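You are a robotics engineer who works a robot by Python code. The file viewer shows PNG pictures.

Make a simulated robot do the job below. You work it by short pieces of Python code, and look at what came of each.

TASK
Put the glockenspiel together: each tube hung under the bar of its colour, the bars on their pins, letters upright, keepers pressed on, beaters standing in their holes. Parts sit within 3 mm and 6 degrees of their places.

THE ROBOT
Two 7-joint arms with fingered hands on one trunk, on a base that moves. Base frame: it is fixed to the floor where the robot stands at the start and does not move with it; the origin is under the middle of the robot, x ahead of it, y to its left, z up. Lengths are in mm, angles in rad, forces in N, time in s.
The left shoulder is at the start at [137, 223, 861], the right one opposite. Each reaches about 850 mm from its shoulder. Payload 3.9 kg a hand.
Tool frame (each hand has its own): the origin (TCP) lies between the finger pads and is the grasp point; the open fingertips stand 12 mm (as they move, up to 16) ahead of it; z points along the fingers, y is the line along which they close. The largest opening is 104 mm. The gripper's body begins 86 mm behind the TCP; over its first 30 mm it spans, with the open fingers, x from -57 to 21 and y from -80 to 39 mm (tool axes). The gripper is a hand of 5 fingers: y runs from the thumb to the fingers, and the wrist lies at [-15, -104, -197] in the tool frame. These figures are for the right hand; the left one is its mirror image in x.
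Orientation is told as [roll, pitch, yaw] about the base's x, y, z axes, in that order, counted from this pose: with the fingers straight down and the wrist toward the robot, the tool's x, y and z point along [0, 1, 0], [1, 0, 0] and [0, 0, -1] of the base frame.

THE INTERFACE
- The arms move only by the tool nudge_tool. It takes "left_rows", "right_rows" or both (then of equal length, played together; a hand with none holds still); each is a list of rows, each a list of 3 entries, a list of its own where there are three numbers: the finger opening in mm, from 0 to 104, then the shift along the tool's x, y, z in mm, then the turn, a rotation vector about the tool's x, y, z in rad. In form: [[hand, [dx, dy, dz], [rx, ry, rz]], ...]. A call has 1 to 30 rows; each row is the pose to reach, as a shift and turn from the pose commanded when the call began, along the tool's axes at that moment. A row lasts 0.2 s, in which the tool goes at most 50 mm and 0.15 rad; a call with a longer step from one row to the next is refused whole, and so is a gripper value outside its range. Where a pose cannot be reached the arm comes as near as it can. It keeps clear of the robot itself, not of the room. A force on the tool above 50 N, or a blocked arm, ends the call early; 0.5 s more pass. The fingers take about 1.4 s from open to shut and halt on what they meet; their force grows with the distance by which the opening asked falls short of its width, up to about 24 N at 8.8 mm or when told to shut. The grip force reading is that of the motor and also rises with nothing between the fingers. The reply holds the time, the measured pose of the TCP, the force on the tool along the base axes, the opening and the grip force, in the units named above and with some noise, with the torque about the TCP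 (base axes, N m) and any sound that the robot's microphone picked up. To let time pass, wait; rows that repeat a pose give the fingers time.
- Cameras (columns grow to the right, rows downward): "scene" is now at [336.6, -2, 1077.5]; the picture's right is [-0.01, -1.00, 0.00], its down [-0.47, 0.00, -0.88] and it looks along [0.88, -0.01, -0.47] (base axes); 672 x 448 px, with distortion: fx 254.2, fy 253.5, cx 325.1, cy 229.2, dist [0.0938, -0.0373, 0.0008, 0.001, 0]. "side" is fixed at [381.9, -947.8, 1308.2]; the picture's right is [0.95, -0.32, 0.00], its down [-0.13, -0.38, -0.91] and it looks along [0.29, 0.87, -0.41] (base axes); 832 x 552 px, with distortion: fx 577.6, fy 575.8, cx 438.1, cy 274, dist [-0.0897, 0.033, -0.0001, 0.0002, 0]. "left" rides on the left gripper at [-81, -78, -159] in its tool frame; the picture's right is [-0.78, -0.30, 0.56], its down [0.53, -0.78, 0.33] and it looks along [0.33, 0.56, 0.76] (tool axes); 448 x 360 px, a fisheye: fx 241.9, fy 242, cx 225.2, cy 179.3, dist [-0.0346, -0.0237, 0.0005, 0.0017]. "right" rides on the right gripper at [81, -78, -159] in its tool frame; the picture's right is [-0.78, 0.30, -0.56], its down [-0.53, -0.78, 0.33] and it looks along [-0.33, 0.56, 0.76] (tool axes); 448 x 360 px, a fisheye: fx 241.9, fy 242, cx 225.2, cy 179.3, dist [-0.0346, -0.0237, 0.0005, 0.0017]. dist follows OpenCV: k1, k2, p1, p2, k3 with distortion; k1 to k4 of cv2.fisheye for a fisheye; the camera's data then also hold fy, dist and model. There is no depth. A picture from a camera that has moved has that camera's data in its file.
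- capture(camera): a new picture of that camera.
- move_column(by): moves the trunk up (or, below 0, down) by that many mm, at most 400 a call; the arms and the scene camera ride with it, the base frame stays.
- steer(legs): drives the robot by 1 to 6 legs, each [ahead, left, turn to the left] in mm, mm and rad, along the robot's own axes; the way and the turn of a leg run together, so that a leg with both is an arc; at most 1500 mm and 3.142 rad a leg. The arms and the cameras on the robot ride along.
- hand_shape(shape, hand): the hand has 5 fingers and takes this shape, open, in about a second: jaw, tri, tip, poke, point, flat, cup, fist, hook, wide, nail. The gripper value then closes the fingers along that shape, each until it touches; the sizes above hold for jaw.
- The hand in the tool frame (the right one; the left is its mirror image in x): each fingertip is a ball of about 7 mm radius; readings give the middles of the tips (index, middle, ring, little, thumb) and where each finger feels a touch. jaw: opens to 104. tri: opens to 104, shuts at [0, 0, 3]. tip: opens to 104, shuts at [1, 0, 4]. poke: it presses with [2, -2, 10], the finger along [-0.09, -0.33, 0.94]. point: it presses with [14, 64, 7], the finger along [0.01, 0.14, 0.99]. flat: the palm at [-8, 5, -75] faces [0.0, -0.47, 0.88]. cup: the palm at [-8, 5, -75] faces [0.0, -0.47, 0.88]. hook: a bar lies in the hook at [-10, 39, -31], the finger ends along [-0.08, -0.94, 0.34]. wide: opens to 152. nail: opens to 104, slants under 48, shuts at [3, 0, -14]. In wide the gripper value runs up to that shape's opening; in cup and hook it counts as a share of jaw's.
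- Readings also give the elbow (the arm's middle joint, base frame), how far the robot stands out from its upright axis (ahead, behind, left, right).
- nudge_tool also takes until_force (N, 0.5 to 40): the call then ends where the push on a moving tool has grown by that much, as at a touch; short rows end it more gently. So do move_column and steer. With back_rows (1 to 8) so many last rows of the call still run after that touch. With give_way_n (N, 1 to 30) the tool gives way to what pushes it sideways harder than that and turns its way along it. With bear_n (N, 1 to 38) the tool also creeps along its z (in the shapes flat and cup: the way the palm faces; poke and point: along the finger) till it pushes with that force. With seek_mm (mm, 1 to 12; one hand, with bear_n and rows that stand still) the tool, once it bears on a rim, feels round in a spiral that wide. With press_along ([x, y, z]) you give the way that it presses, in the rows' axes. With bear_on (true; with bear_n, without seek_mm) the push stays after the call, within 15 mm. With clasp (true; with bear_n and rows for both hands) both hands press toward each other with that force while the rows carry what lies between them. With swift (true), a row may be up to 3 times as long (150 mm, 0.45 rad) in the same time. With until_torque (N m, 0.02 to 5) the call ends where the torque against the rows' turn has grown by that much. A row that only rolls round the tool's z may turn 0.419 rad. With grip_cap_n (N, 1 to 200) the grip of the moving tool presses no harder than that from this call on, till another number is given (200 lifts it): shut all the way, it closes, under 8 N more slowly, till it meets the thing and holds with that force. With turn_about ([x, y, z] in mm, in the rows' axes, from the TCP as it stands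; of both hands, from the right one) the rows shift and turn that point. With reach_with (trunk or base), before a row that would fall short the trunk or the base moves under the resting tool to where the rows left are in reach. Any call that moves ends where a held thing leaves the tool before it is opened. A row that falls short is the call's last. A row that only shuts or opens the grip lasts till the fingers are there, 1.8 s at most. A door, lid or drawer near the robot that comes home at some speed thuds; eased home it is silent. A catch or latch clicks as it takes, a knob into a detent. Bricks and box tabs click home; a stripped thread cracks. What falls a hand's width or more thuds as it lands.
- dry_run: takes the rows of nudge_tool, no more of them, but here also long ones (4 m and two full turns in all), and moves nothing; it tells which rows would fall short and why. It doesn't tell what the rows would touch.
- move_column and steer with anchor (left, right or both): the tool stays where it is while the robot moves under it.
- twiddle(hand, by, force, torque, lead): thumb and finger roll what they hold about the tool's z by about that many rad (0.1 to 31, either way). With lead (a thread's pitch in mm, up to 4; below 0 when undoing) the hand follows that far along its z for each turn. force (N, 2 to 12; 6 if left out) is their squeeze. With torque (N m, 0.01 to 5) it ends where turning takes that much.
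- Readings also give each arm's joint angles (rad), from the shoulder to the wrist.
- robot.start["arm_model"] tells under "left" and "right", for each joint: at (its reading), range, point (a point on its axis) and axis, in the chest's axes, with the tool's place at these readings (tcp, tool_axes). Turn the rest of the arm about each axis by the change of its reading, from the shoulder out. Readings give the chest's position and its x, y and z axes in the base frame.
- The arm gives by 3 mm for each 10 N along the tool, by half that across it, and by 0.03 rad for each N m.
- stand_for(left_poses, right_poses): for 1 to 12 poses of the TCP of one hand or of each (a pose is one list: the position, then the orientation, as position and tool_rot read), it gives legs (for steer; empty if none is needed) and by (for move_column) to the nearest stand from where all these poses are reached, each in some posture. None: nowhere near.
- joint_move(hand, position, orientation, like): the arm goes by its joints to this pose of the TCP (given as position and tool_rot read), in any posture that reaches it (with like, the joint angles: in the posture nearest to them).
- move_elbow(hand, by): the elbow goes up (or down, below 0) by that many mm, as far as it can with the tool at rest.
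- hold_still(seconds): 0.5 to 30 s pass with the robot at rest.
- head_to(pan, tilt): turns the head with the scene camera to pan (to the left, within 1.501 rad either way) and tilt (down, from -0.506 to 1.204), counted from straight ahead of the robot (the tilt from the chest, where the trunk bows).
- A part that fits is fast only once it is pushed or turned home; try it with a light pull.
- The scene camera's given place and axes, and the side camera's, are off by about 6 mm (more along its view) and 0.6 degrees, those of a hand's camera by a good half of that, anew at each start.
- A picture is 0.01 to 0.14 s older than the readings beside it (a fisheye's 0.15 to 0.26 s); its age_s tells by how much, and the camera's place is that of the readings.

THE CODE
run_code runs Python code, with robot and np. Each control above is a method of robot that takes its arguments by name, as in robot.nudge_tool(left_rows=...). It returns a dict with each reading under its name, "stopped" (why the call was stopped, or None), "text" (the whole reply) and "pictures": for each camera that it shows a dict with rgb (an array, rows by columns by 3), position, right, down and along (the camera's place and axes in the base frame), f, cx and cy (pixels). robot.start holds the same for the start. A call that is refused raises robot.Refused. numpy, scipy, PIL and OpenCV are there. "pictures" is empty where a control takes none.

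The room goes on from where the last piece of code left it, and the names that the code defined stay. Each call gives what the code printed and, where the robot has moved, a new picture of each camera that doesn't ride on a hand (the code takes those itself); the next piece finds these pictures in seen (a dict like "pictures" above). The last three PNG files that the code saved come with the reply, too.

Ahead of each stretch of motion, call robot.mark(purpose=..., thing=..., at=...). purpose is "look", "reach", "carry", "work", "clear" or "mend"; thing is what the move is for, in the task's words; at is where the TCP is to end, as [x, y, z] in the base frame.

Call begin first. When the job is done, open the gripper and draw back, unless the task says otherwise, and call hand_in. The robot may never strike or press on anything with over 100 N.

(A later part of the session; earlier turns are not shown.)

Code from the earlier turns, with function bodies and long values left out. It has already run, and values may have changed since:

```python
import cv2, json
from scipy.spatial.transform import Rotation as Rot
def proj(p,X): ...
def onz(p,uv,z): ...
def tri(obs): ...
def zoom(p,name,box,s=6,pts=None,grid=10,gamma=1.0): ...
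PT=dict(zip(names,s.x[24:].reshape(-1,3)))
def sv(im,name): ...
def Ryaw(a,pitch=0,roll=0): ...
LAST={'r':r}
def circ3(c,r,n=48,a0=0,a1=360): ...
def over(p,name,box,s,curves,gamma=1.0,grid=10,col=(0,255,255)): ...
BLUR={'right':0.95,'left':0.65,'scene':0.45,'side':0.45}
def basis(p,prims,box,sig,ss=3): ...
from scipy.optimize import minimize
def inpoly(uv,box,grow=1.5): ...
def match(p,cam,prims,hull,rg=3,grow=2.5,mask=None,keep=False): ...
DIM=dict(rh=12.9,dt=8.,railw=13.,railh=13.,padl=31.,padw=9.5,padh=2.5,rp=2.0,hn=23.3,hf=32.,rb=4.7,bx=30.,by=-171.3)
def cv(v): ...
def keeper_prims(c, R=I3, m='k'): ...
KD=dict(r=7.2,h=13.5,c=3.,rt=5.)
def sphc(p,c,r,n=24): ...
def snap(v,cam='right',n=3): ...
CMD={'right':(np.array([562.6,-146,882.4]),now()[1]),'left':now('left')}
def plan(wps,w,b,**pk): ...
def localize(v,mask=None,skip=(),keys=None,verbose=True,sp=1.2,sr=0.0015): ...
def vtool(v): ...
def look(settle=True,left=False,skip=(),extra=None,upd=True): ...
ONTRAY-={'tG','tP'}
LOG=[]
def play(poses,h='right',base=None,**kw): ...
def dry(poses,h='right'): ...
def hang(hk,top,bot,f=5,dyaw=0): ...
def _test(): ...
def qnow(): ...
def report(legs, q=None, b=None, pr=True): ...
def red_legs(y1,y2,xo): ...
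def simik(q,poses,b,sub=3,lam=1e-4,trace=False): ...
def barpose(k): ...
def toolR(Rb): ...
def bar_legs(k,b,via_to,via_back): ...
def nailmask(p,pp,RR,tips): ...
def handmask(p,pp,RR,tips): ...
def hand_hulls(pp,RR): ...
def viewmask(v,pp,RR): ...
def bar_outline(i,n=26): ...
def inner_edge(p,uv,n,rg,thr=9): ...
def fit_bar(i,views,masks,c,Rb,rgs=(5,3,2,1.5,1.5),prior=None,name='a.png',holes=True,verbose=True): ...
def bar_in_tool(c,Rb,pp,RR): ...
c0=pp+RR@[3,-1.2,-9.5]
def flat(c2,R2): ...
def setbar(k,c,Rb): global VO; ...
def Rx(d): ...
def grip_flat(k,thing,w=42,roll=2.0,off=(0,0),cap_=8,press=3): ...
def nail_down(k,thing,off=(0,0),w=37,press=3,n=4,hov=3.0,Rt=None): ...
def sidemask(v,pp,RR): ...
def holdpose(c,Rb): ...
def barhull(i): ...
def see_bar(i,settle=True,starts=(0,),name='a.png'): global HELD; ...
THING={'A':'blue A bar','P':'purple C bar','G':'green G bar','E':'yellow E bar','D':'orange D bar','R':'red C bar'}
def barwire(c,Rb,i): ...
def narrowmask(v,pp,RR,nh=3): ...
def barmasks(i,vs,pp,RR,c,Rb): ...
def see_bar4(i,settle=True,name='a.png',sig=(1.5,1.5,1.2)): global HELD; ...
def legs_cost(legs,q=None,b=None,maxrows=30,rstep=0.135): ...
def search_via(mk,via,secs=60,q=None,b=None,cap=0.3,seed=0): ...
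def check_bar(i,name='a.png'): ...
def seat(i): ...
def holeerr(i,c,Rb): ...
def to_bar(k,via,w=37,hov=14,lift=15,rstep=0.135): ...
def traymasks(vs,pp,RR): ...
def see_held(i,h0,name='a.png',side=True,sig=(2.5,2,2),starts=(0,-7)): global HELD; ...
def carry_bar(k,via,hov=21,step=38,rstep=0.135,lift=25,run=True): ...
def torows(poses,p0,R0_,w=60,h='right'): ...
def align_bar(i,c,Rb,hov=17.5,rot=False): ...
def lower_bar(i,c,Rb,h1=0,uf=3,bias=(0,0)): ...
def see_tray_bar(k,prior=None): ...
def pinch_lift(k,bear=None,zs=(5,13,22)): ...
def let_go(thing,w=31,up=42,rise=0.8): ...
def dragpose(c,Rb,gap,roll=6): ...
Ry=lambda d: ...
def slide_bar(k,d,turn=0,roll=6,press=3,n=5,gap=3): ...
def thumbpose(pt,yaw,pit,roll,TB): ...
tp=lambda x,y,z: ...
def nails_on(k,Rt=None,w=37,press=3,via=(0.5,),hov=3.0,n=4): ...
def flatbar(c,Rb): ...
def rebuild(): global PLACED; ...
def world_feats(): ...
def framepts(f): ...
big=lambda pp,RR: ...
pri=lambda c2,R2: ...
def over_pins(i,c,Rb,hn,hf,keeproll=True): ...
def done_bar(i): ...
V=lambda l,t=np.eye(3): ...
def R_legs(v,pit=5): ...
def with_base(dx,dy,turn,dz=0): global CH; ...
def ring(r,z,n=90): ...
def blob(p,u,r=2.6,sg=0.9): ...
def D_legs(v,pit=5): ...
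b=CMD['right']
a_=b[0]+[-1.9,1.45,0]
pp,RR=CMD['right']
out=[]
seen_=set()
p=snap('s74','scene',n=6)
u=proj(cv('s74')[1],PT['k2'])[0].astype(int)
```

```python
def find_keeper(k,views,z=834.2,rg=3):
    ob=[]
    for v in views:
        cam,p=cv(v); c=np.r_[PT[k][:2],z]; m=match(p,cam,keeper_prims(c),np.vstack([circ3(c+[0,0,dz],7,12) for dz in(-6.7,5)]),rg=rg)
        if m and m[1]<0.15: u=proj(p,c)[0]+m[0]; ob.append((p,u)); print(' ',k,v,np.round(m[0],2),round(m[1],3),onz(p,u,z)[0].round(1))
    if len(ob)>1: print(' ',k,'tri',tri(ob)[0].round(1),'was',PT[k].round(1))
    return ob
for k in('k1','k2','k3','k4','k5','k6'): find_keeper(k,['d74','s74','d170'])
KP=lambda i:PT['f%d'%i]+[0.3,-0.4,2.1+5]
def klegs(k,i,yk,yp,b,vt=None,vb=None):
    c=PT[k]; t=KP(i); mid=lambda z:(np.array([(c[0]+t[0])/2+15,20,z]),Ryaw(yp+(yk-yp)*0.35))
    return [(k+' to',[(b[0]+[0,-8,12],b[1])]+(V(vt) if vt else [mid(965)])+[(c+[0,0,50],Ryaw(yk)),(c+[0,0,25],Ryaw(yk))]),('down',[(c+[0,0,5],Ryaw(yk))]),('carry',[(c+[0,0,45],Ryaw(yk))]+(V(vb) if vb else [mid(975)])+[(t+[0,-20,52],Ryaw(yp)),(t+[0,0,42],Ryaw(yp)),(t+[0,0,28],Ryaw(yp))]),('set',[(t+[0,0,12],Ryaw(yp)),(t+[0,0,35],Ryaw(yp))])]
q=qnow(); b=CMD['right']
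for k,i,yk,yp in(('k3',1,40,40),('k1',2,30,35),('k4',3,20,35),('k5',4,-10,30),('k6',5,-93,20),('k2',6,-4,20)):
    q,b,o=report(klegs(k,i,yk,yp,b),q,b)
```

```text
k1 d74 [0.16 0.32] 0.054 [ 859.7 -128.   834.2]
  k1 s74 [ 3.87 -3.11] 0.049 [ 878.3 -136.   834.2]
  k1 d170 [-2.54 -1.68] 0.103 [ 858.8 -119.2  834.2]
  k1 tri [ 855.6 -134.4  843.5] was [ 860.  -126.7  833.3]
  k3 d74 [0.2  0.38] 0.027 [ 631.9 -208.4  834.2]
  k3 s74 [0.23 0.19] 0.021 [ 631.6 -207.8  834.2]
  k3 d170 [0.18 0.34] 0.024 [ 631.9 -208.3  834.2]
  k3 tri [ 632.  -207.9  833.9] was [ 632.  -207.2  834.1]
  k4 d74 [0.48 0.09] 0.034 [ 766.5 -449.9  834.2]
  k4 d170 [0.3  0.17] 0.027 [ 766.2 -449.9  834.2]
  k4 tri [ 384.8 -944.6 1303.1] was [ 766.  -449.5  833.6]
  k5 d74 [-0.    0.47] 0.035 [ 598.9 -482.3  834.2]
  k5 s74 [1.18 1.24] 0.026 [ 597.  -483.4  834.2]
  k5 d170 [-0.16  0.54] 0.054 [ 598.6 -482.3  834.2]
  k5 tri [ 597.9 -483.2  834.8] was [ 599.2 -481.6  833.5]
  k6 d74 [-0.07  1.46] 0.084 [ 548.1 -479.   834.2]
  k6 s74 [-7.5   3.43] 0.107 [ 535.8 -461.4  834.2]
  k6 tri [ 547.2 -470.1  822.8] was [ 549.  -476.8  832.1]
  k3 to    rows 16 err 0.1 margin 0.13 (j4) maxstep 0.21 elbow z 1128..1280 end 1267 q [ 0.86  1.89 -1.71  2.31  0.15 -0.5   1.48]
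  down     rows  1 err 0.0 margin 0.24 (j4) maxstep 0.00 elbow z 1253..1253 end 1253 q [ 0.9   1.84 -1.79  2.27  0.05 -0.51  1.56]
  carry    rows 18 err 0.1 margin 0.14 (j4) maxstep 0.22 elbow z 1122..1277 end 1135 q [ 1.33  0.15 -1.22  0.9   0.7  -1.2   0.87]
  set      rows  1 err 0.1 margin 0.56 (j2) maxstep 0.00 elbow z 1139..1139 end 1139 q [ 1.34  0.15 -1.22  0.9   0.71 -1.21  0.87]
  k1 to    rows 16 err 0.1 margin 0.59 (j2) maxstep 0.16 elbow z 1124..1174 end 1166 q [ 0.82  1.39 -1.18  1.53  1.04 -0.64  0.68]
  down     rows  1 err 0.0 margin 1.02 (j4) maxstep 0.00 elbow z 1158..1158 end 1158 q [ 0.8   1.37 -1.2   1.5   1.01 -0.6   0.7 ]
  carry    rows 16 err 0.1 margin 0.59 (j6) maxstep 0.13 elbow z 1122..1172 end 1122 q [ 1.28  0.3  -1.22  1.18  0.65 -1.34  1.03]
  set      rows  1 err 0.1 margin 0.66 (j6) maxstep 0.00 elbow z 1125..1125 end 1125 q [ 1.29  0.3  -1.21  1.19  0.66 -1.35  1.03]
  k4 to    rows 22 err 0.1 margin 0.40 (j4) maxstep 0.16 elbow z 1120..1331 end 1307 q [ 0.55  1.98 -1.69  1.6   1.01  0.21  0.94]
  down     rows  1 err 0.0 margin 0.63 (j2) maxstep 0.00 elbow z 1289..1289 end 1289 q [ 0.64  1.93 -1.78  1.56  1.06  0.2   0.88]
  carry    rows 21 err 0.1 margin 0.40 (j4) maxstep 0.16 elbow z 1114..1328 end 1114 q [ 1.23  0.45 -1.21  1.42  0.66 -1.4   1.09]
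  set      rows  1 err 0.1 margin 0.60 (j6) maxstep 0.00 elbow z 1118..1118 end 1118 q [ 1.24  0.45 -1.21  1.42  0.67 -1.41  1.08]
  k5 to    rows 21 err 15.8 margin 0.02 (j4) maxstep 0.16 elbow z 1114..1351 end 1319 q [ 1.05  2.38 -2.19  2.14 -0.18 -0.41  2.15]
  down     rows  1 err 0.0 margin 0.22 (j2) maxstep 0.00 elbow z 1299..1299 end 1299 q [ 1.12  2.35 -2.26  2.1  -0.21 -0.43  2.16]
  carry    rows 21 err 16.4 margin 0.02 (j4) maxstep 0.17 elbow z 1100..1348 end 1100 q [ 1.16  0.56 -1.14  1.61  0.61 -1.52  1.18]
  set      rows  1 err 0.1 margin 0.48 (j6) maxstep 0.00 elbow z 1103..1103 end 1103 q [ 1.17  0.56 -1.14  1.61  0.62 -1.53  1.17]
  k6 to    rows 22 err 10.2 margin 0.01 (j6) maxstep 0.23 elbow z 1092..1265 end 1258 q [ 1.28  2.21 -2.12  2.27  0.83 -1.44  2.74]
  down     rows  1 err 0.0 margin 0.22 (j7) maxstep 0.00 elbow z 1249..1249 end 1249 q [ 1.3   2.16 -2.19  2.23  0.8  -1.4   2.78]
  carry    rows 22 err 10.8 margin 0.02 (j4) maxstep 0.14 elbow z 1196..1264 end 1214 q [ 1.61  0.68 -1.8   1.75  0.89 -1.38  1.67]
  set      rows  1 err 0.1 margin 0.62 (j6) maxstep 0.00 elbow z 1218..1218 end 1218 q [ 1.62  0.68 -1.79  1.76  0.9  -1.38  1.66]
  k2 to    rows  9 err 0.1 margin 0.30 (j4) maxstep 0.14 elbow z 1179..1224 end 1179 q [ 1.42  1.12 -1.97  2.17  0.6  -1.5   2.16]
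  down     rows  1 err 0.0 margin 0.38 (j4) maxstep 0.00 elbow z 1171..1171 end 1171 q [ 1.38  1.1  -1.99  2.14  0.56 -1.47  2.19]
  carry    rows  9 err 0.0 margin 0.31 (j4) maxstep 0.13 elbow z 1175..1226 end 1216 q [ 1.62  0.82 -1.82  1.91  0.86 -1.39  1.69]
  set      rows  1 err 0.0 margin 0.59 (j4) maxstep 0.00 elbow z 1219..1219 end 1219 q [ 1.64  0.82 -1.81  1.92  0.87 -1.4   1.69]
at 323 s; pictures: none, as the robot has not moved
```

```python
for k,xy in dict(k1=(859.9,-127.4),k3=(631.9,-207.9),k4=(766.3,-449.7),k5=(598.9,-482.0),k6=(548.6,-477.9)).items(): PT[k]=np.r_[xy,834.2]
PT['k2']=np.r_[PT['k2'][:2],834.2]
TIP=np.array([1.0,0,3.5])
def to_keeper(k,yaw,via,w=28,hov=20,run=True,lift=(0,-8,10)):
    b=CMD['right']; Rt=Ryaw(yaw); a=PT[k]+[0,0,1.7+hov]-Rt@TIP
    wps=([(b[0]+lift,b[1])] if lift else [])+V(via)+[(a+[0,0,25],Rt),(a,Rt)]; report([(k,wps)]); ps=plan(wps,w,b,blend=30,rstep=0.135); d=dry(ps); print(len(ps),d)
    if not run: return
    assert d.startswith('every') and len(ps)<=30; robot.mark(purpose='reach',thing='keeper',at=(a-[0,0,hov]).round(1).tolist()); return play(ps)
robot.mark(purpose='reach',thing='keeper',at=(PT['k3']+[0,0,5]).round(1).tolist())
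r=robot.hand_shape(shape='tip',hand='right'); LAST['r']=r; print(r['right_fingertips'],r['right_grip_width'])
r=to_keeper('k3',62,[(665,40,968,75),(655,-130,925,65)]); print(r['right_fingertips'])
v=look(); pp,RR=vtool(v); find_keeper('k3',[v]); print(RR.T@(PT['k3']-pp)); zoom(cv(v)[1],'a.png',(130,110,330,290),5)
```

```text
[[0.9, 57.4, 1.5], [-8.6, -3.0, -47.0], [-25.2, -7.2, -55.8], [-36.6, -7.6, -61.8], [2.0, -57.5, 2.8]] 95.0
  k3       rows 16 err 0.1 margin 0.27 (j4) maxstep 0.17 elbow z 1126..1287 end 1266 q [ 0.94  1.92 -1.73  2.19  0.91 -0.19  0.42]
16 every row is in reach
t 328.4  | at [ 629.8 -206.9  857.3] off aim [-3.   1.5 -2.1] [ 0.25 -0.02  0.22] | F [0.4, -0.2, 0.0]  w 28.7 gf 0.1 | q [ 0.99  1.91 -1.79  2.2   0.84 -0.2   0.47] elb z 1265
[[0.3, 20.8, 4.2], [-8.1, -3.7, -47.3], [-25.2, -7.2, -55.8], [-36.9, -7.6, -61.8], [0.3, -22.1, 3.5]]
r75 right 2 feats, med 0.12 px shift [ 0.1 -1.5  1.3] [ 0.01  0.   -0.1 ]
tool seen [ 628.43 -207.82  858.62] minus cmd [-4.36  0.55 -0.78] [ 0.18 -0.08  0.29]
  k3 r75 [ 0.77 -3.52] 0.082 [ 633.1 -204.6  834.2]
[-3.12  1.46 24.43]
at 329 s; pictures: scene, side, a.png
```

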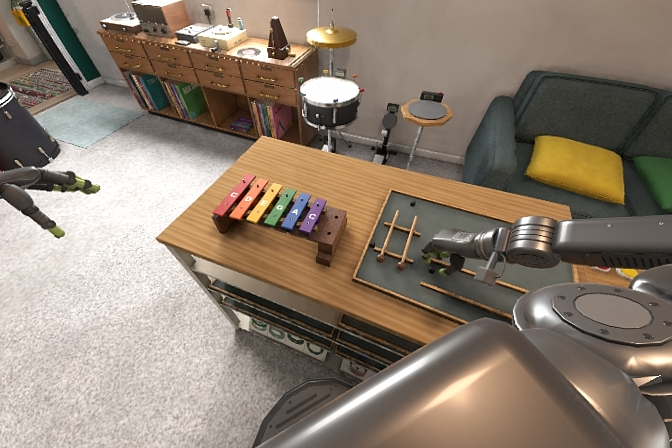

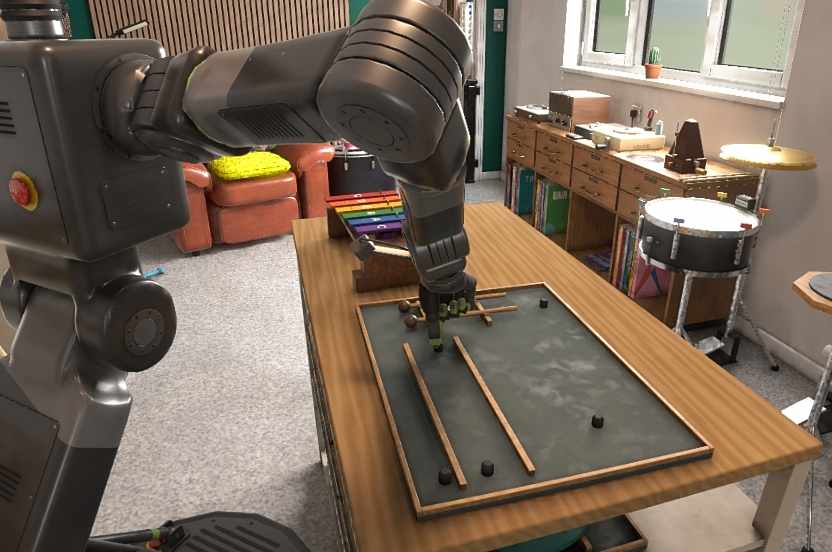

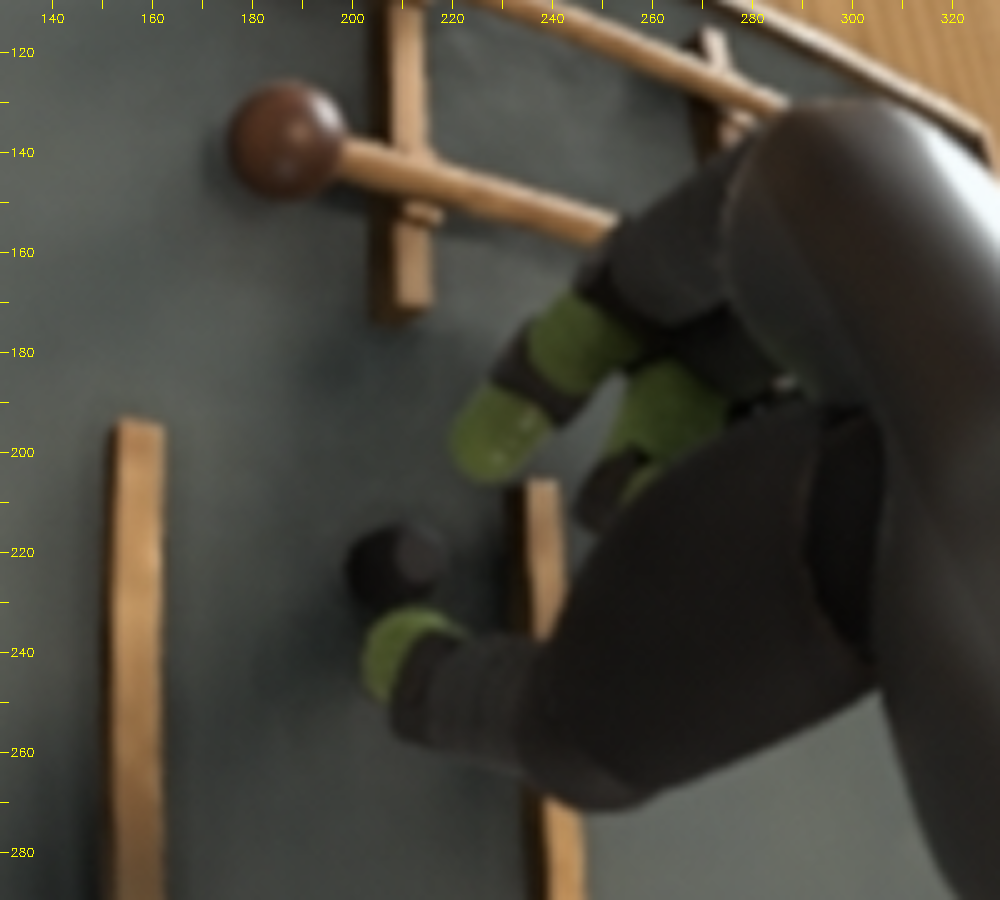

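```python
def capsmask(p,A,B,ra,rb,M):
    H,W=M.shape
    M|=inpoly(np.vstack([proj(p,sphc(p,A,ra,16)),proj(p,sphc(p,B,rb,16))]),np.array([0,0,W,H]),0.3)
def tipmask(p,pp,RR,tips,cam='right'):
    H,W=p['rgb'].shape[:2]; M=np.zeros((H,W),bool); T=np.array(tips,float); I=T[0]; Th=T[4]; w=lambda x:pp+RR@np.array(x,float)
    capsmask(p,w(I),w(I+[2,14,-14]),7.3,8.5,M); capsmask(p,w(I+[2,14,-14]),w([7,48,-45]),8.5,11,M)
    capsmask(p,w(Th),w(Th+[-2,-14,-18]),8.6,10,M); capsmask(p,w(Th+[-2,-14,-18]),w([-2,-42,-50]),10,13,M)
    for hull in hand_hulls(pp,RR)[2:]:
        if ((hull-p['position'])@p['along']).min()>15: M|=inpoly(np.clip(proj(p,hull),-3000,3000),np.array([0,0,W,H]),1) if cam!='right' else False
    if cam=='right':
        m=np.zeros((H,W),np.uint8); cv2.fillPoly(m,[np.array([(238,272),(236,236),(244,205),(249,160),(280,130),(448,120),(448,360),(300,360)])],1); M|=m>0
    return M
_hm2=handmask
def handmask(p,pp,RR,tips): return tipmask(p,pp,RR,tips) if LAST['r']['right_shape']=='tip' else _hm2(p,pp,RR,tips)
def kwire(c,Rk=np.eye(3)): return [c+circ3([0,0,z],r_,14)@Rk.T for z,r_ in((-6.75,7.2),(3.75,7.2),(6.75,5))]
def kmatch(v,c,M,Rk=np.eye(3),rg=3,extra=[]):
    cam,p=cv(v); m=match(p,cam,keeper_prims(c,Rk)+extra,np.vstack([c+circ3([0,0,dz],7,12)@Rk.T for dz in(-6.7,5)]),rg=rg,mask=M)
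    return None if m is None else (proj(p,c)[0]+m[0],m[1])
def show(v,c,curves,name=None,hw=40,M=None,g=0.55):
    cam,p=cv(v); H,W=p['rgb'].shape[:2]; u=np.clip(proj(p,c)[0].astype(int),hw,[W-hw,H-hw])
    if M is not None:
        p=dict(p); im=p['rgb'].copy(); e=M^(cv2.erode(M.astype(np.uint8),np.ones((3,3)))>0); im[e]=im[e]*0.6+np.array([90,0,0]); p['rgb']=im
    o=cv2.resize(over(p,None,(u[0]-hw,u[1]-hw,u[0]+hw,u[1]+hw),max(1,560//(2*hw)),curves,gamma=g,grid=0),(560,560))
    if name: sv(o,name)
    return o
v='r75'; pp,RR=vtool(v); M=tipmask(cv(v)[1],pp,RR,LAST['r']['right_fingertips']); localize(v,M); pp,RR=vtool(v); CMD['right']=(pp,RR)
m=kmatch(v,PT['k3'],M); ck=onz(cv(v)[1],m[0],834.2)[0]; print(pp,m,ck,RR.T@(ck-pp)); show(v,ck,kwire(ck),'a.png',M=M);
```

```text
r75 right 2 feats, med 0.13 px shift [ 0.  -1.7  1.3] [ 0.01  0.   -0.1 ]
[ 628.31 -208.04  858.69] (array([209.64, 222.11]), np.float64(0.05420184515416492)) [ 631.63 -207.67  834.2 ] [-2.78  1.78 24.5 ]
at 329 s; pictures: a.png
```

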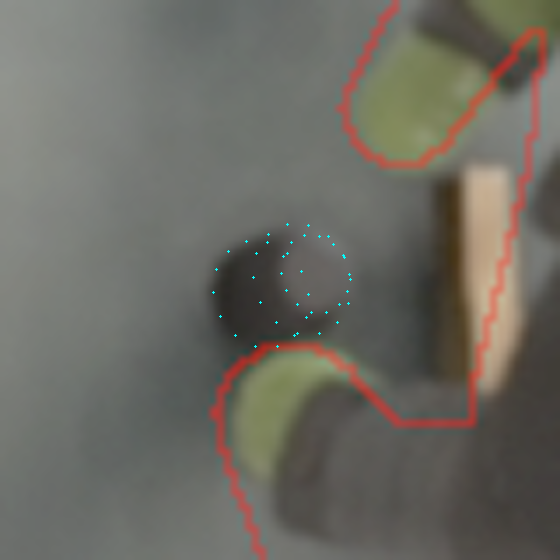

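```python
TIP=np.array([0.6,-0.5,3.7])
def down_keeper(k,ck,w=28):
    b=CMD['right']; Rt=b[1]; a=ck-Rt@TIP; a[2]=839.1+1.5; H=b[0][2]-a[2]
    play([(a+[0,0,H*t],Rt,w) for t in(0.75,0.3,0)],until_force=3)
    b=CMD['right']; r=play([(b[0],b[1],w)]*3,bear_n=2); return r
def see_k(k,name='a.png',c0=None,z=834.2,settle=True):
    v=look(settle=settle,skip=(k,)); pp,RR=vtool(v); M=LAST['mask']; c0=PT[k] if c0 is None else c0
    m=kmatch(v,c0,M); ck=onz(cv(v)[1],m[0],z)[0]; print('keeper',ck.round(1),'cost %.3f'%m[1],'in tool',(RR.T@(ck-pp)).round(2)); show(v,ck,kwire(ck),name,M=M); return ck
PT['k3']=ck; r=down_keeper('k3',ck); print(r['right_fingertips']); ck=see_k('k3')
```

```text
t 330.6 STOP stopped in row 3 (right hand): the force on the tool changed by as much as was asked; the commanded pose now l | at [ 634.7 -207.   839.9] off aim [ 2.4  0.5 -0.7] [-0.02 -0.01 -0.11] | F [0.4, -0.1, 0.7]  w 28.8 gf 0.1 | q [ 1.07  1.87 -1.89  2.15  0.76 -0.19  0.53] elb z 1250
t 331.8  | at [ 635.  -207.   839.7] off aim [ 0.3  0.  -0.1] [ 0.03 -0.01 -0.02] | F [-1.1, 1.6, 3.1] [-0.12, -0.09, 2.05] w 29.5 gf 0.0 | q [ 1.07  1.87 -1.89  2.14  0.76 -0.19  0.53] elb z 1250
    ['right_touch: [[3.2, 22.4, 11.9], -, -, -, [4.1, -25.0, 11.7]]']
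[[0.3, 20.8, 4.2], [-8.1, -3.7, -47.3], [-25.2, -7.2, -55.8], [-36.9, -7.6, -61.8], [0.3, -22.1, 3.5]]
r76 no features
tool seen [ 635.09 -206.51  839.67] minus cmd [ 0.08  0.51 -0.07] [0.01 0.01 0.  ]
keeper [ 633.5 -206.6  834.2] cost 0.189 in tool [ 1.39 -0.86  5.47]
at 332 s; pictures: scene, side, a.png
```

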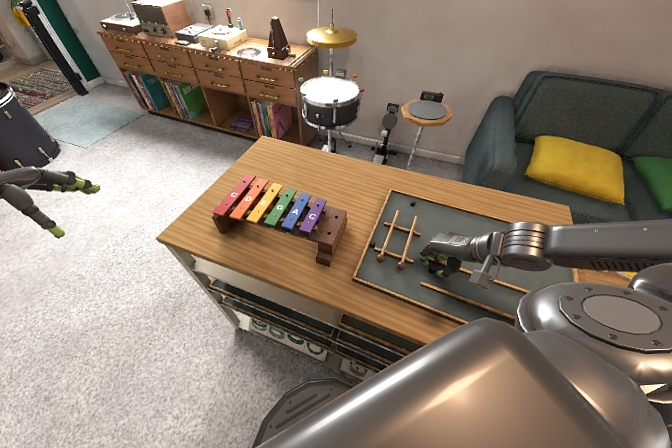

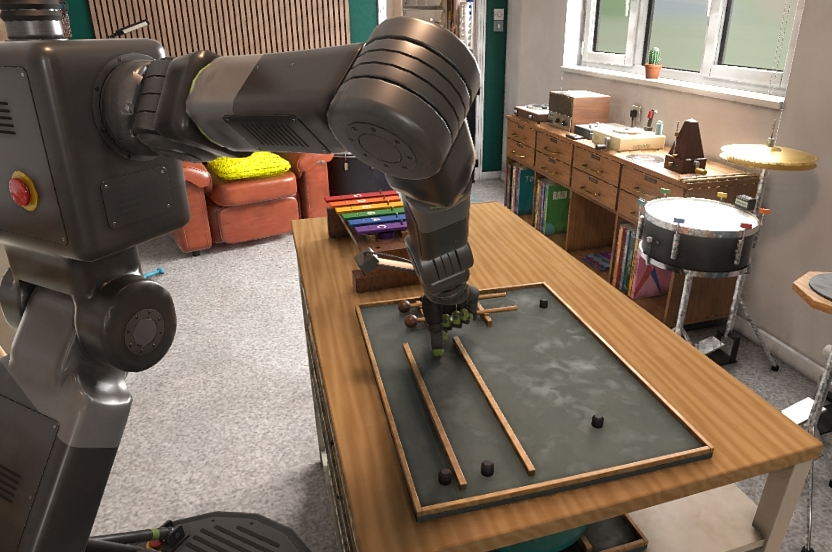

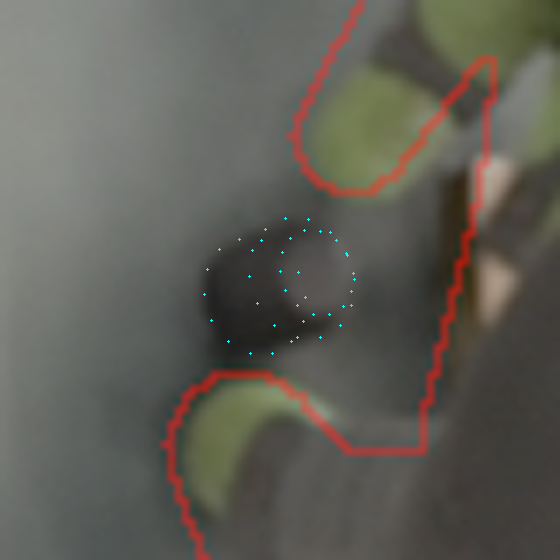

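```python
def pinch_keeper(k,i,cap_=12):
    b=CMD['right']; r=play([(b[0],b[1],0)]*3,grip_cap_n=cap_); print(r['right_fingertips']); assert r['right_grip_width']>6,'missed'
    ONTRAY.discard(k); robot.mark(purpose='carry',thing='keeper',at=(KP(i)+[0,0,12]).round(1).tolist())
    r=play([(b[0]+[0,0,z],b[1],0) for z in(6,16,28)]); print(r['right_fingertips']); return r
r=pinch_keeper('k3',1)
v=look(); pp,RR=vtool(v); M=LAST['mask']; c0=pp+RR@[1.3,-0.3,5.05]; m=kmatch(v,c0,None); print(m,proj(cv(v)[1],c0))
sv(np.hstack([show(v,c0,kwire(c0),hw=25),show(v,c0,[],hw=25)]),'a.png')
p=snap('d77','side'); u=proj(p,c0)[0].astype(int); zoom(p,'b.png',(u[0]-25,u[1]-25,u[0]+25,u[1]+25),12)
```

```text
t 333.4  | at [ 634.7 -207.   841. ] off aim [-0.4 -0.5  1.3] [ 0.26 -0.24  0.02] | F [0.6, 1.5, 4.5] [0.79, 1.1, 4.66] w 0.0 gf 11.5 | q [ 1.08  1.87 -1.9   2.15  0.75 -0.19  0.53] elb z 1250
    ['right_touch: [[3.1, 6.4, 4.0], -, -, -, [2.7, -9.8, 8.4]]']
[[1.5, 11.0, 6.0], [-8.1, -3.7, -47.3], [-25.2, -7.2, -55.8], [-36.9, -7.6, -61.8], [-0.2, -12.1, 4.6]]
Traceback (most recent call last):
  File "code158", line 5, in <module>
    r=pinch_keeper('k3',1)
  File "code158", line 2, in pinch_keeper
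    b=CMD['right']; r=play([(b[0],b[1],0)]*3,grip_cap_n=cap_); print(r['right_fingertips']); assert r['right_grip_width']>6,'missed'
                                                                                                    ^^^^^^^^^^^^^^^^^^^^^^^
AssertionError: missed
at 333 s; pictures: scene, side
```

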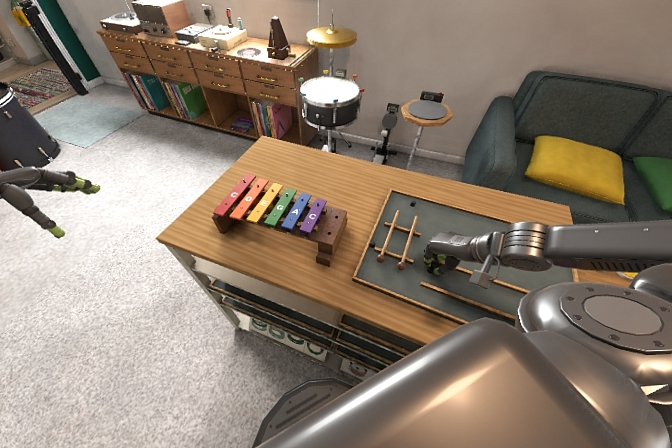

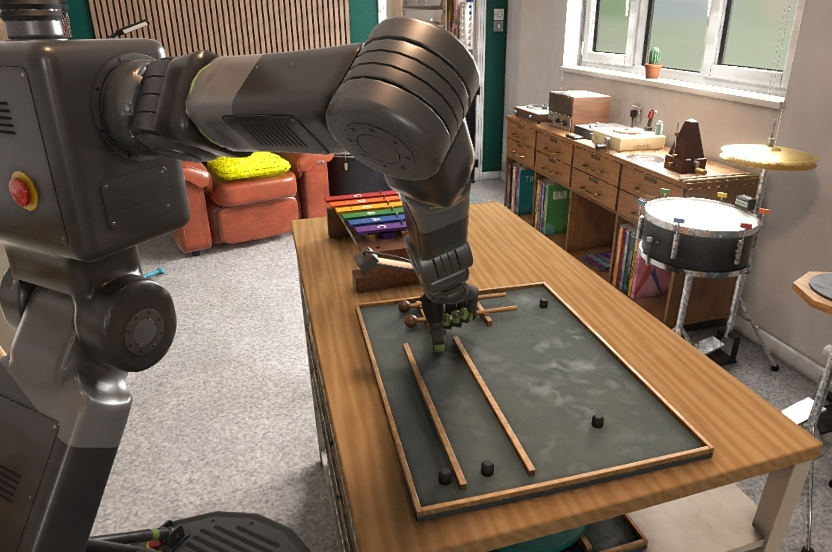

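```python
v=look(settle=False,skip=('k3',)); pp,RR=vtool(v); c0=pp+RR@[1.3,-0.3,6.5]
sv(np.hstack([show(v,c0,kwire(c0),hw=30),show(v,c0,[],hw=60)]),'a.png')
p=snap('d77','side'); u=proj(p,c0)[0].astype(int); zoom(p,'b.png',(u[0]-25,u[1]-35,u[0]+25,u[1]+15),12)
p=snap('s77','scene'); u=proj(p,c0)[0].astype(int); zoom(p,'c.png',(u[0]-20,u[1]-25,u[0]+20,u[1]+15),14)
```

```text
r77 no features
tool seen [ 634.54 -205.67  840.76] minus cmd [-0.55  0.84  1.09] [ 0.26 -0.24  0.02]
at 333 s; pictures: a.png, b.png, c.png
```

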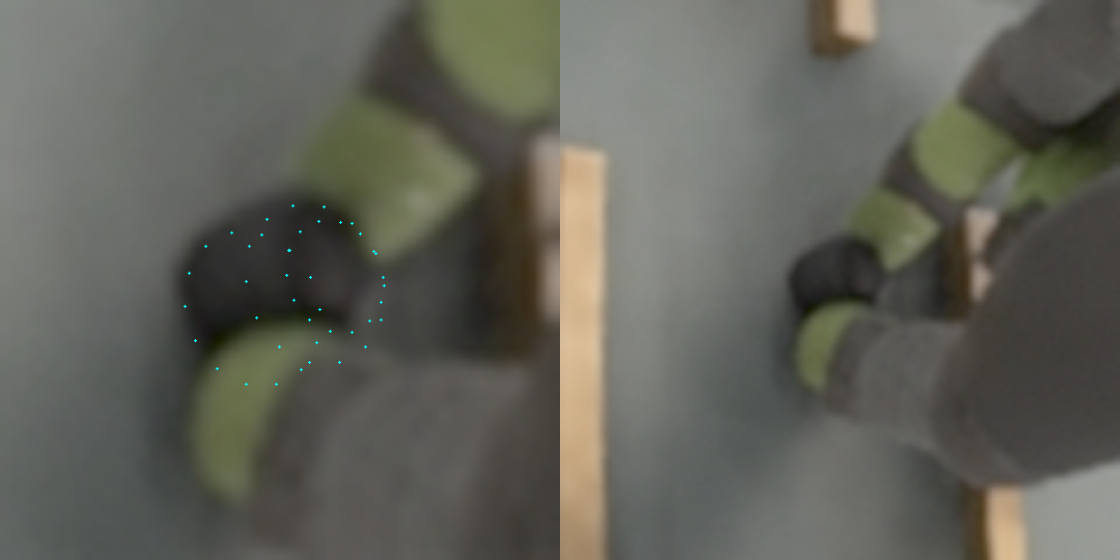

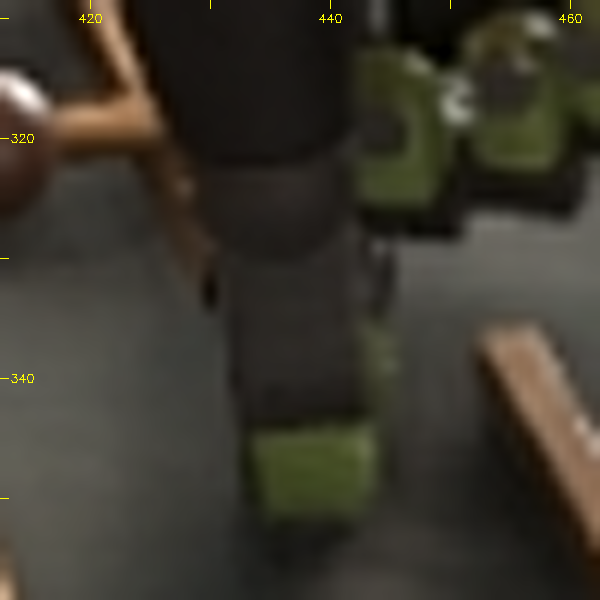

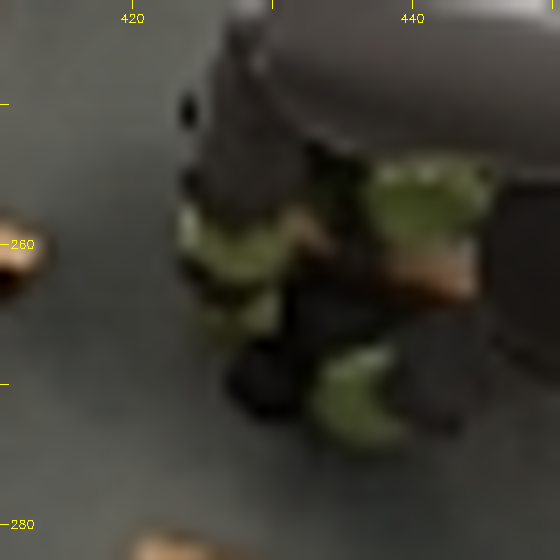

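```python
p=snap('r78','right',n=10); pp,RR=vtool('r78'); p=cv('r78')[1]
def enh(p,box,s=14,lo=0,hi=110):
    im=np.clip((p['rgb'][box[1]:box[3],box[0]:box[2]].astype(float)-lo)/(hi-lo),0,1)**0.8*255
    return cv2.resize(im.astype(np.uint8),None,fx=s,fy=s,interpolation=cv2.INTER_CUBIC)
sv(np.hstack([enh(cv('r76')[1],(195,190,245,245)),enh(p,(195,190,245,245))]),'a.png')
print(LAST['r']['text'][-1100:-500])
```

```text
left_fingertips: [[-6.2, 57.4, 3.5], [10.4, 59.4, 3.7], [27.9, 60.8, 0.5], [43.0, 57.5, -19.0], [0.2, -59.1, 2.0]]
left_joint angles: [1.36, 0.682, -1.162, 0.78, 2.044, -1.196, -0.429]
left_elbow: [42.0, 397.8, 1162.4]
right_position: [634.9, -208.4, 841.2]
right_tool_rot: [-0.002, -0.01, 1.083]
right_force: [0.6, 1.5, 4.5]
right_mean force: [0.79, 1.1, 4.66]
right_moment: [0.02, -0.01, -0.01]
right_grip_width: 0.0
right_grip_force: 11.5
right_shape: tip
right_fingertips: [[1.5, 11.0, 6.0], [-8.1, -3.7, -47.3], [-25.2, -7.2, -55.8], [-36.9, -7.6, -61.8], [-0.2, -12.1, 4.6]]
right_touch: [[3.1,
at 333 s; pictures: a.png
```

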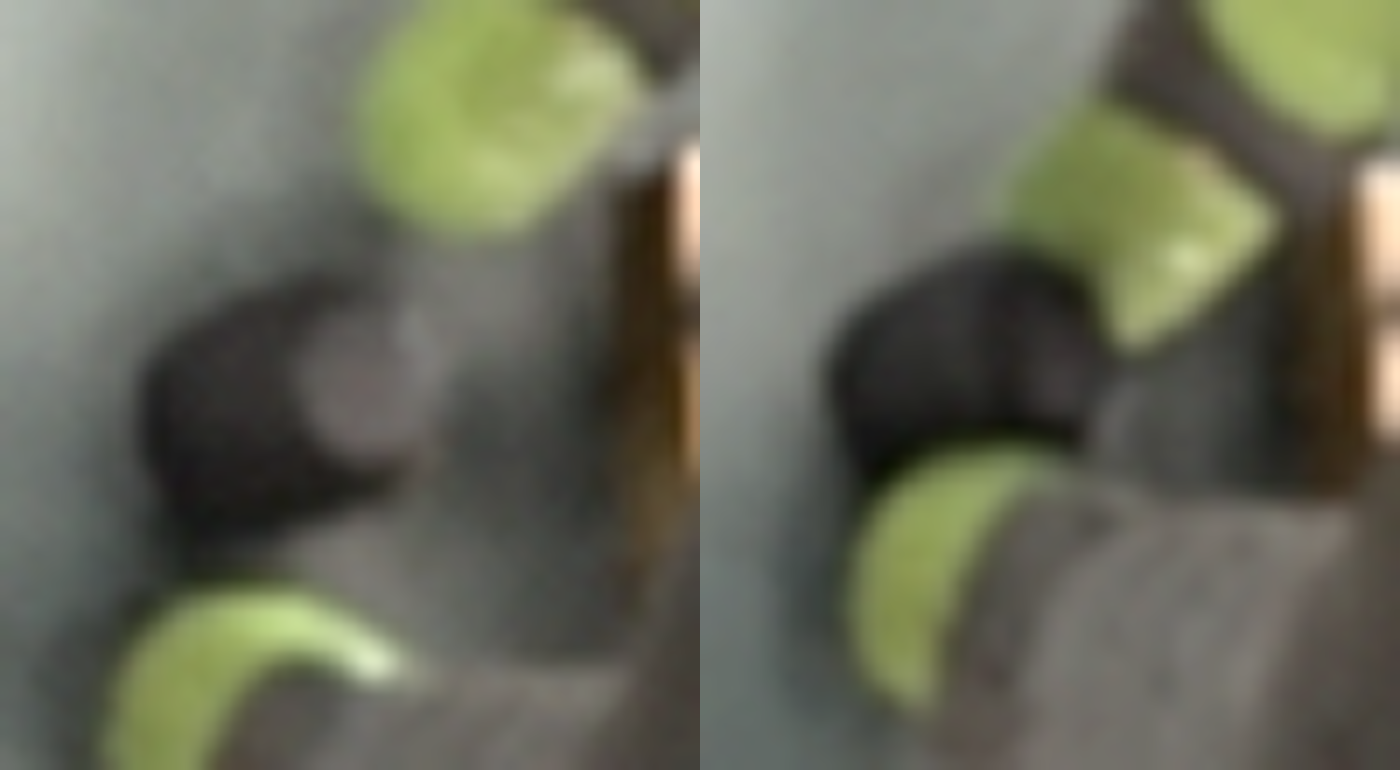

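```python
def greenmask(p,grow=1):
    im=cv2.GaussianBlur(p['rgb'].astype(np.float32),(0,0),0.6); g=(im[...,1]-im[...,2])/(im.sum(2)/3+12)
    m=(g>0.16)&(im[...,1]>im[...,0]*1.02)
    return cv2.dilate(m.astype(np.uint8),np.ones((2*grow+1,)*2))>0 if grow else m
def kfit(v,c0,M,RR,x0=(0,0,0,0),free=(1,1,1,1),extra=[],grow=3.5,ret=False):
    cam,p=cv(v); hull=np.vstack([c0+circ3([0,0,dz],7.5,12)@RR.T for dz in(-7,7)]); uv=proj(p,hull)
    box=np.r_[np.floor(uv.min(0)-grow-2),np.ceil(uv.max(0)+grow+3)].astype(int); Mi=inpoly(uv,box,grow)&~M[box[1]:box[3],box[0]:box[2]]
    Vv,U=np.nonzero(Mi); I=p['rgb'][Vv+box[1],U+box[0]].astype(float); G=np.stack([U-U.mean(),Vv-Vv.mean()],1)/10; fr=np.array(free,bool)
    def pose(y):
        x=np.array(x0,float); x[fr]=y; return c0+RR@[x[0],x[1],0],RR@Rot.from_rotvec(np.radians([x[2]*5,x[3]*5,0])).as_matrix()@np.diag([1,-1,-1.]),x
    def cost(y,full=False):
        c,Rk,_=pose(y); B=basis(p,keeper_prims(c,Rk)+extra,box,BLUR[cam])[Mi].astype(float); bg=B[:,:1]; B=np.hstack([B,G*bg,G[:,:1]*G[:,1:]*bg,G**2*bg])
        co=np.linalg.solve(B.T@B+1e-2*np.eye(B.shape[1]),B.T@I); e=I-B@co
        return (B@co) if full else (e**2).sum()/((I-I.mean(0))**2).sum()
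    y0=np.array(x0,float)[fr]; s=minimize(cost,y0,method='Nelder-Mead',options=dict(xatol=0.03,fatol=1e-5,maxfev=260,initial_simplex=np.vstack([y0,y0+0.8*np.eye(len(y0))])))
    c,Rk,x=pose(s.x); print(v,'dx,dy',x[:2].round(2),'tilt about tool x,y',(x[2:]*5).round(1),'cost %.4f'%s.fun)
    a=np.zeros(Mi.shape+(3,)); b_=a.copy(); a[Mi]=I; b_[Mi]=cost(s.x,True); LAST['kimg']=cv2.resize((np.clip(np.hstack([a,b_])/max(110,I.max()),0,1)**.8*255).astype(np.uint8),None,fx=14,fy=14,interpolation=cv2.INTER_NEAREST)
    return c,Rk
pp6,RR6=vtool('r76'); kfit('r76',pp6+RR6@[1.4,-0.8,5.05],greenmask(cv('r76')[1]),RR6); i1=LAST['kimg']
M=greenmask(p); m_=np.zeros((360,448),np.uint8); cv2.fillPoly(m_,[np.array([(210,228),(221,223),(250,225),(250,260),(210,260)])],1); M|=m_>0
for x0 in((0,0,0,0),(0,0,0,4)): ck_,Rk_=kfit('r78',pp+RR@[3,0,6.0],M,RR,x0=x0)
sv(i1,'a.png'); sv(LAST['kimg'],'b.png'); show('r78',ck_,kwire(ck_,Rk_),'c.png',hw=25);
```

```text
r76 dx,dy [ 0.86 -0.94] tilt about tool x,y [3.3 5.5] cost 0.1842
r78 dx,dy [ 0.63 -0.13] tilt about tool x,y [ 2.8 -7.4] cost 0.0240
r78 dx,dy [0.16 0.15] tilt about tool x,y [17.   6.1] cost 0.0342
at 333 s; pictures: a.png, b.png, c.png
```

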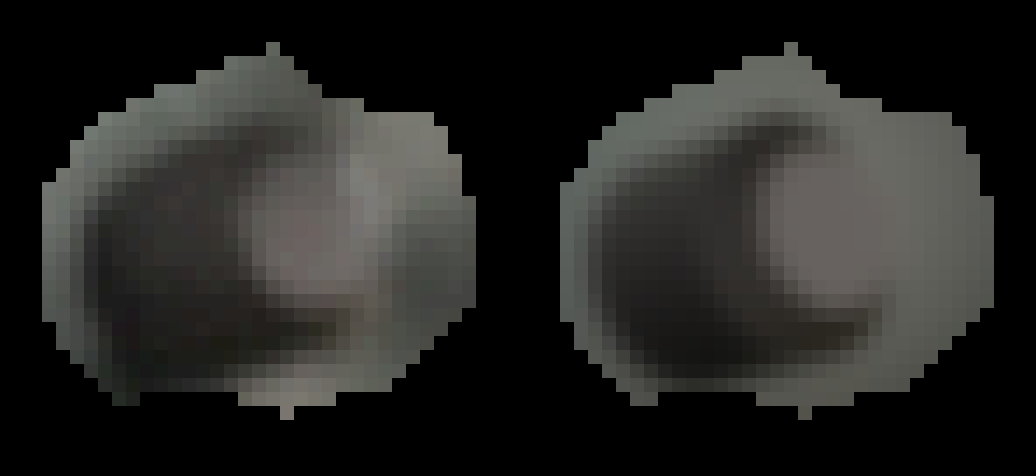

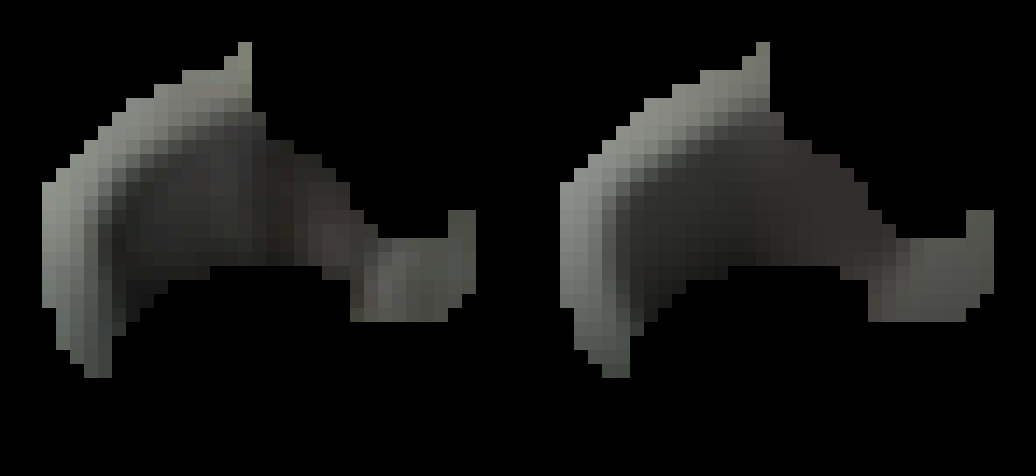

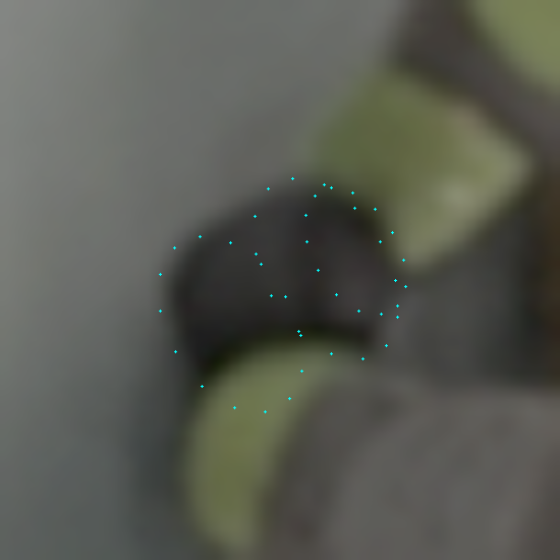

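```python
b=CMD['right']; ONTRAY.discard('k3'); robot.mark(purpose='carry',thing='keeper',at=(KP(1)+[0,0,12]).round(1).tolist())
r=play([(b[0]+[0,0,z],b[1],0) for z in(6,18,36)]); print(r['right_fingertips'])
v=look(); pp,RR=vtool(v); p=cv(v)[1]; sv(np.hstack([enh(cv('r78')[1],(195,190,245,245),hi=140),enh(p,(195,190,245,245),hi=140)]),'a.png')
def thumbmask(p):
    M=greenmask(p); m_=np.zeros((360,448),np.uint8); cv2.fillPoly(m_,[np.array([(210,230),(221,224),(250,226),(250,260),(210,260)])],1); return M|(m_>0)
for x0 in((0,0,0,0),(0,0,0,-3)): ck_,Rk_=kfit(v,pp+RR@[3,0,6.0],thumbmask(p),RR,x0=x0)
sv(LAST['kimg'],'b.png')
p=snap('s79','scene',n=6); u=proj(p,ck_)[0].astype(int); zoom(p,'c.png',(u[0]-20,u[1]-25,u[0]+20,u[1]+15),14)
```

```text
t 334.7  | at [ 634.5 -207.3  876.4] off aim [ 0.  -1.7 -0.4] [-0.31  0.04  0.05] | F [0.2, 0.0, -0.7]  w 0.0 gf 12.2 | q [ 0.86  1.95 -1.64  2.22  0.96 -0.19  0.4 ] elb z 1283
[[3.4, 2.2, 4.0], [-7.8, -3.5, -51.0], [-24.9, -7.2, -59.5], [-36.0, -8.9, -64.7], [-1.1, -5.5, 1.6]]
r78 right 1 feats, med 0.01 px shift [-0.4  0.  -0.4] [-0.   -0.01 -0.01]
tool seen [ 633.99 -206.33  874.9 ] minus cmd [-0.54 -0.66 -1.87] [-0.32  0.07  0.05]
r78 dx,dy [-8.19  5.58] tilt about tool x,y [ 33.4 -11.7] cost 0.0136
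r78 dx,dy [-7.53  1.55] tilt about tool x,y [32.4 -7.6] cost 0.0145
at 335 s; pictures: scene, side, a.png, b.png, c.png
```

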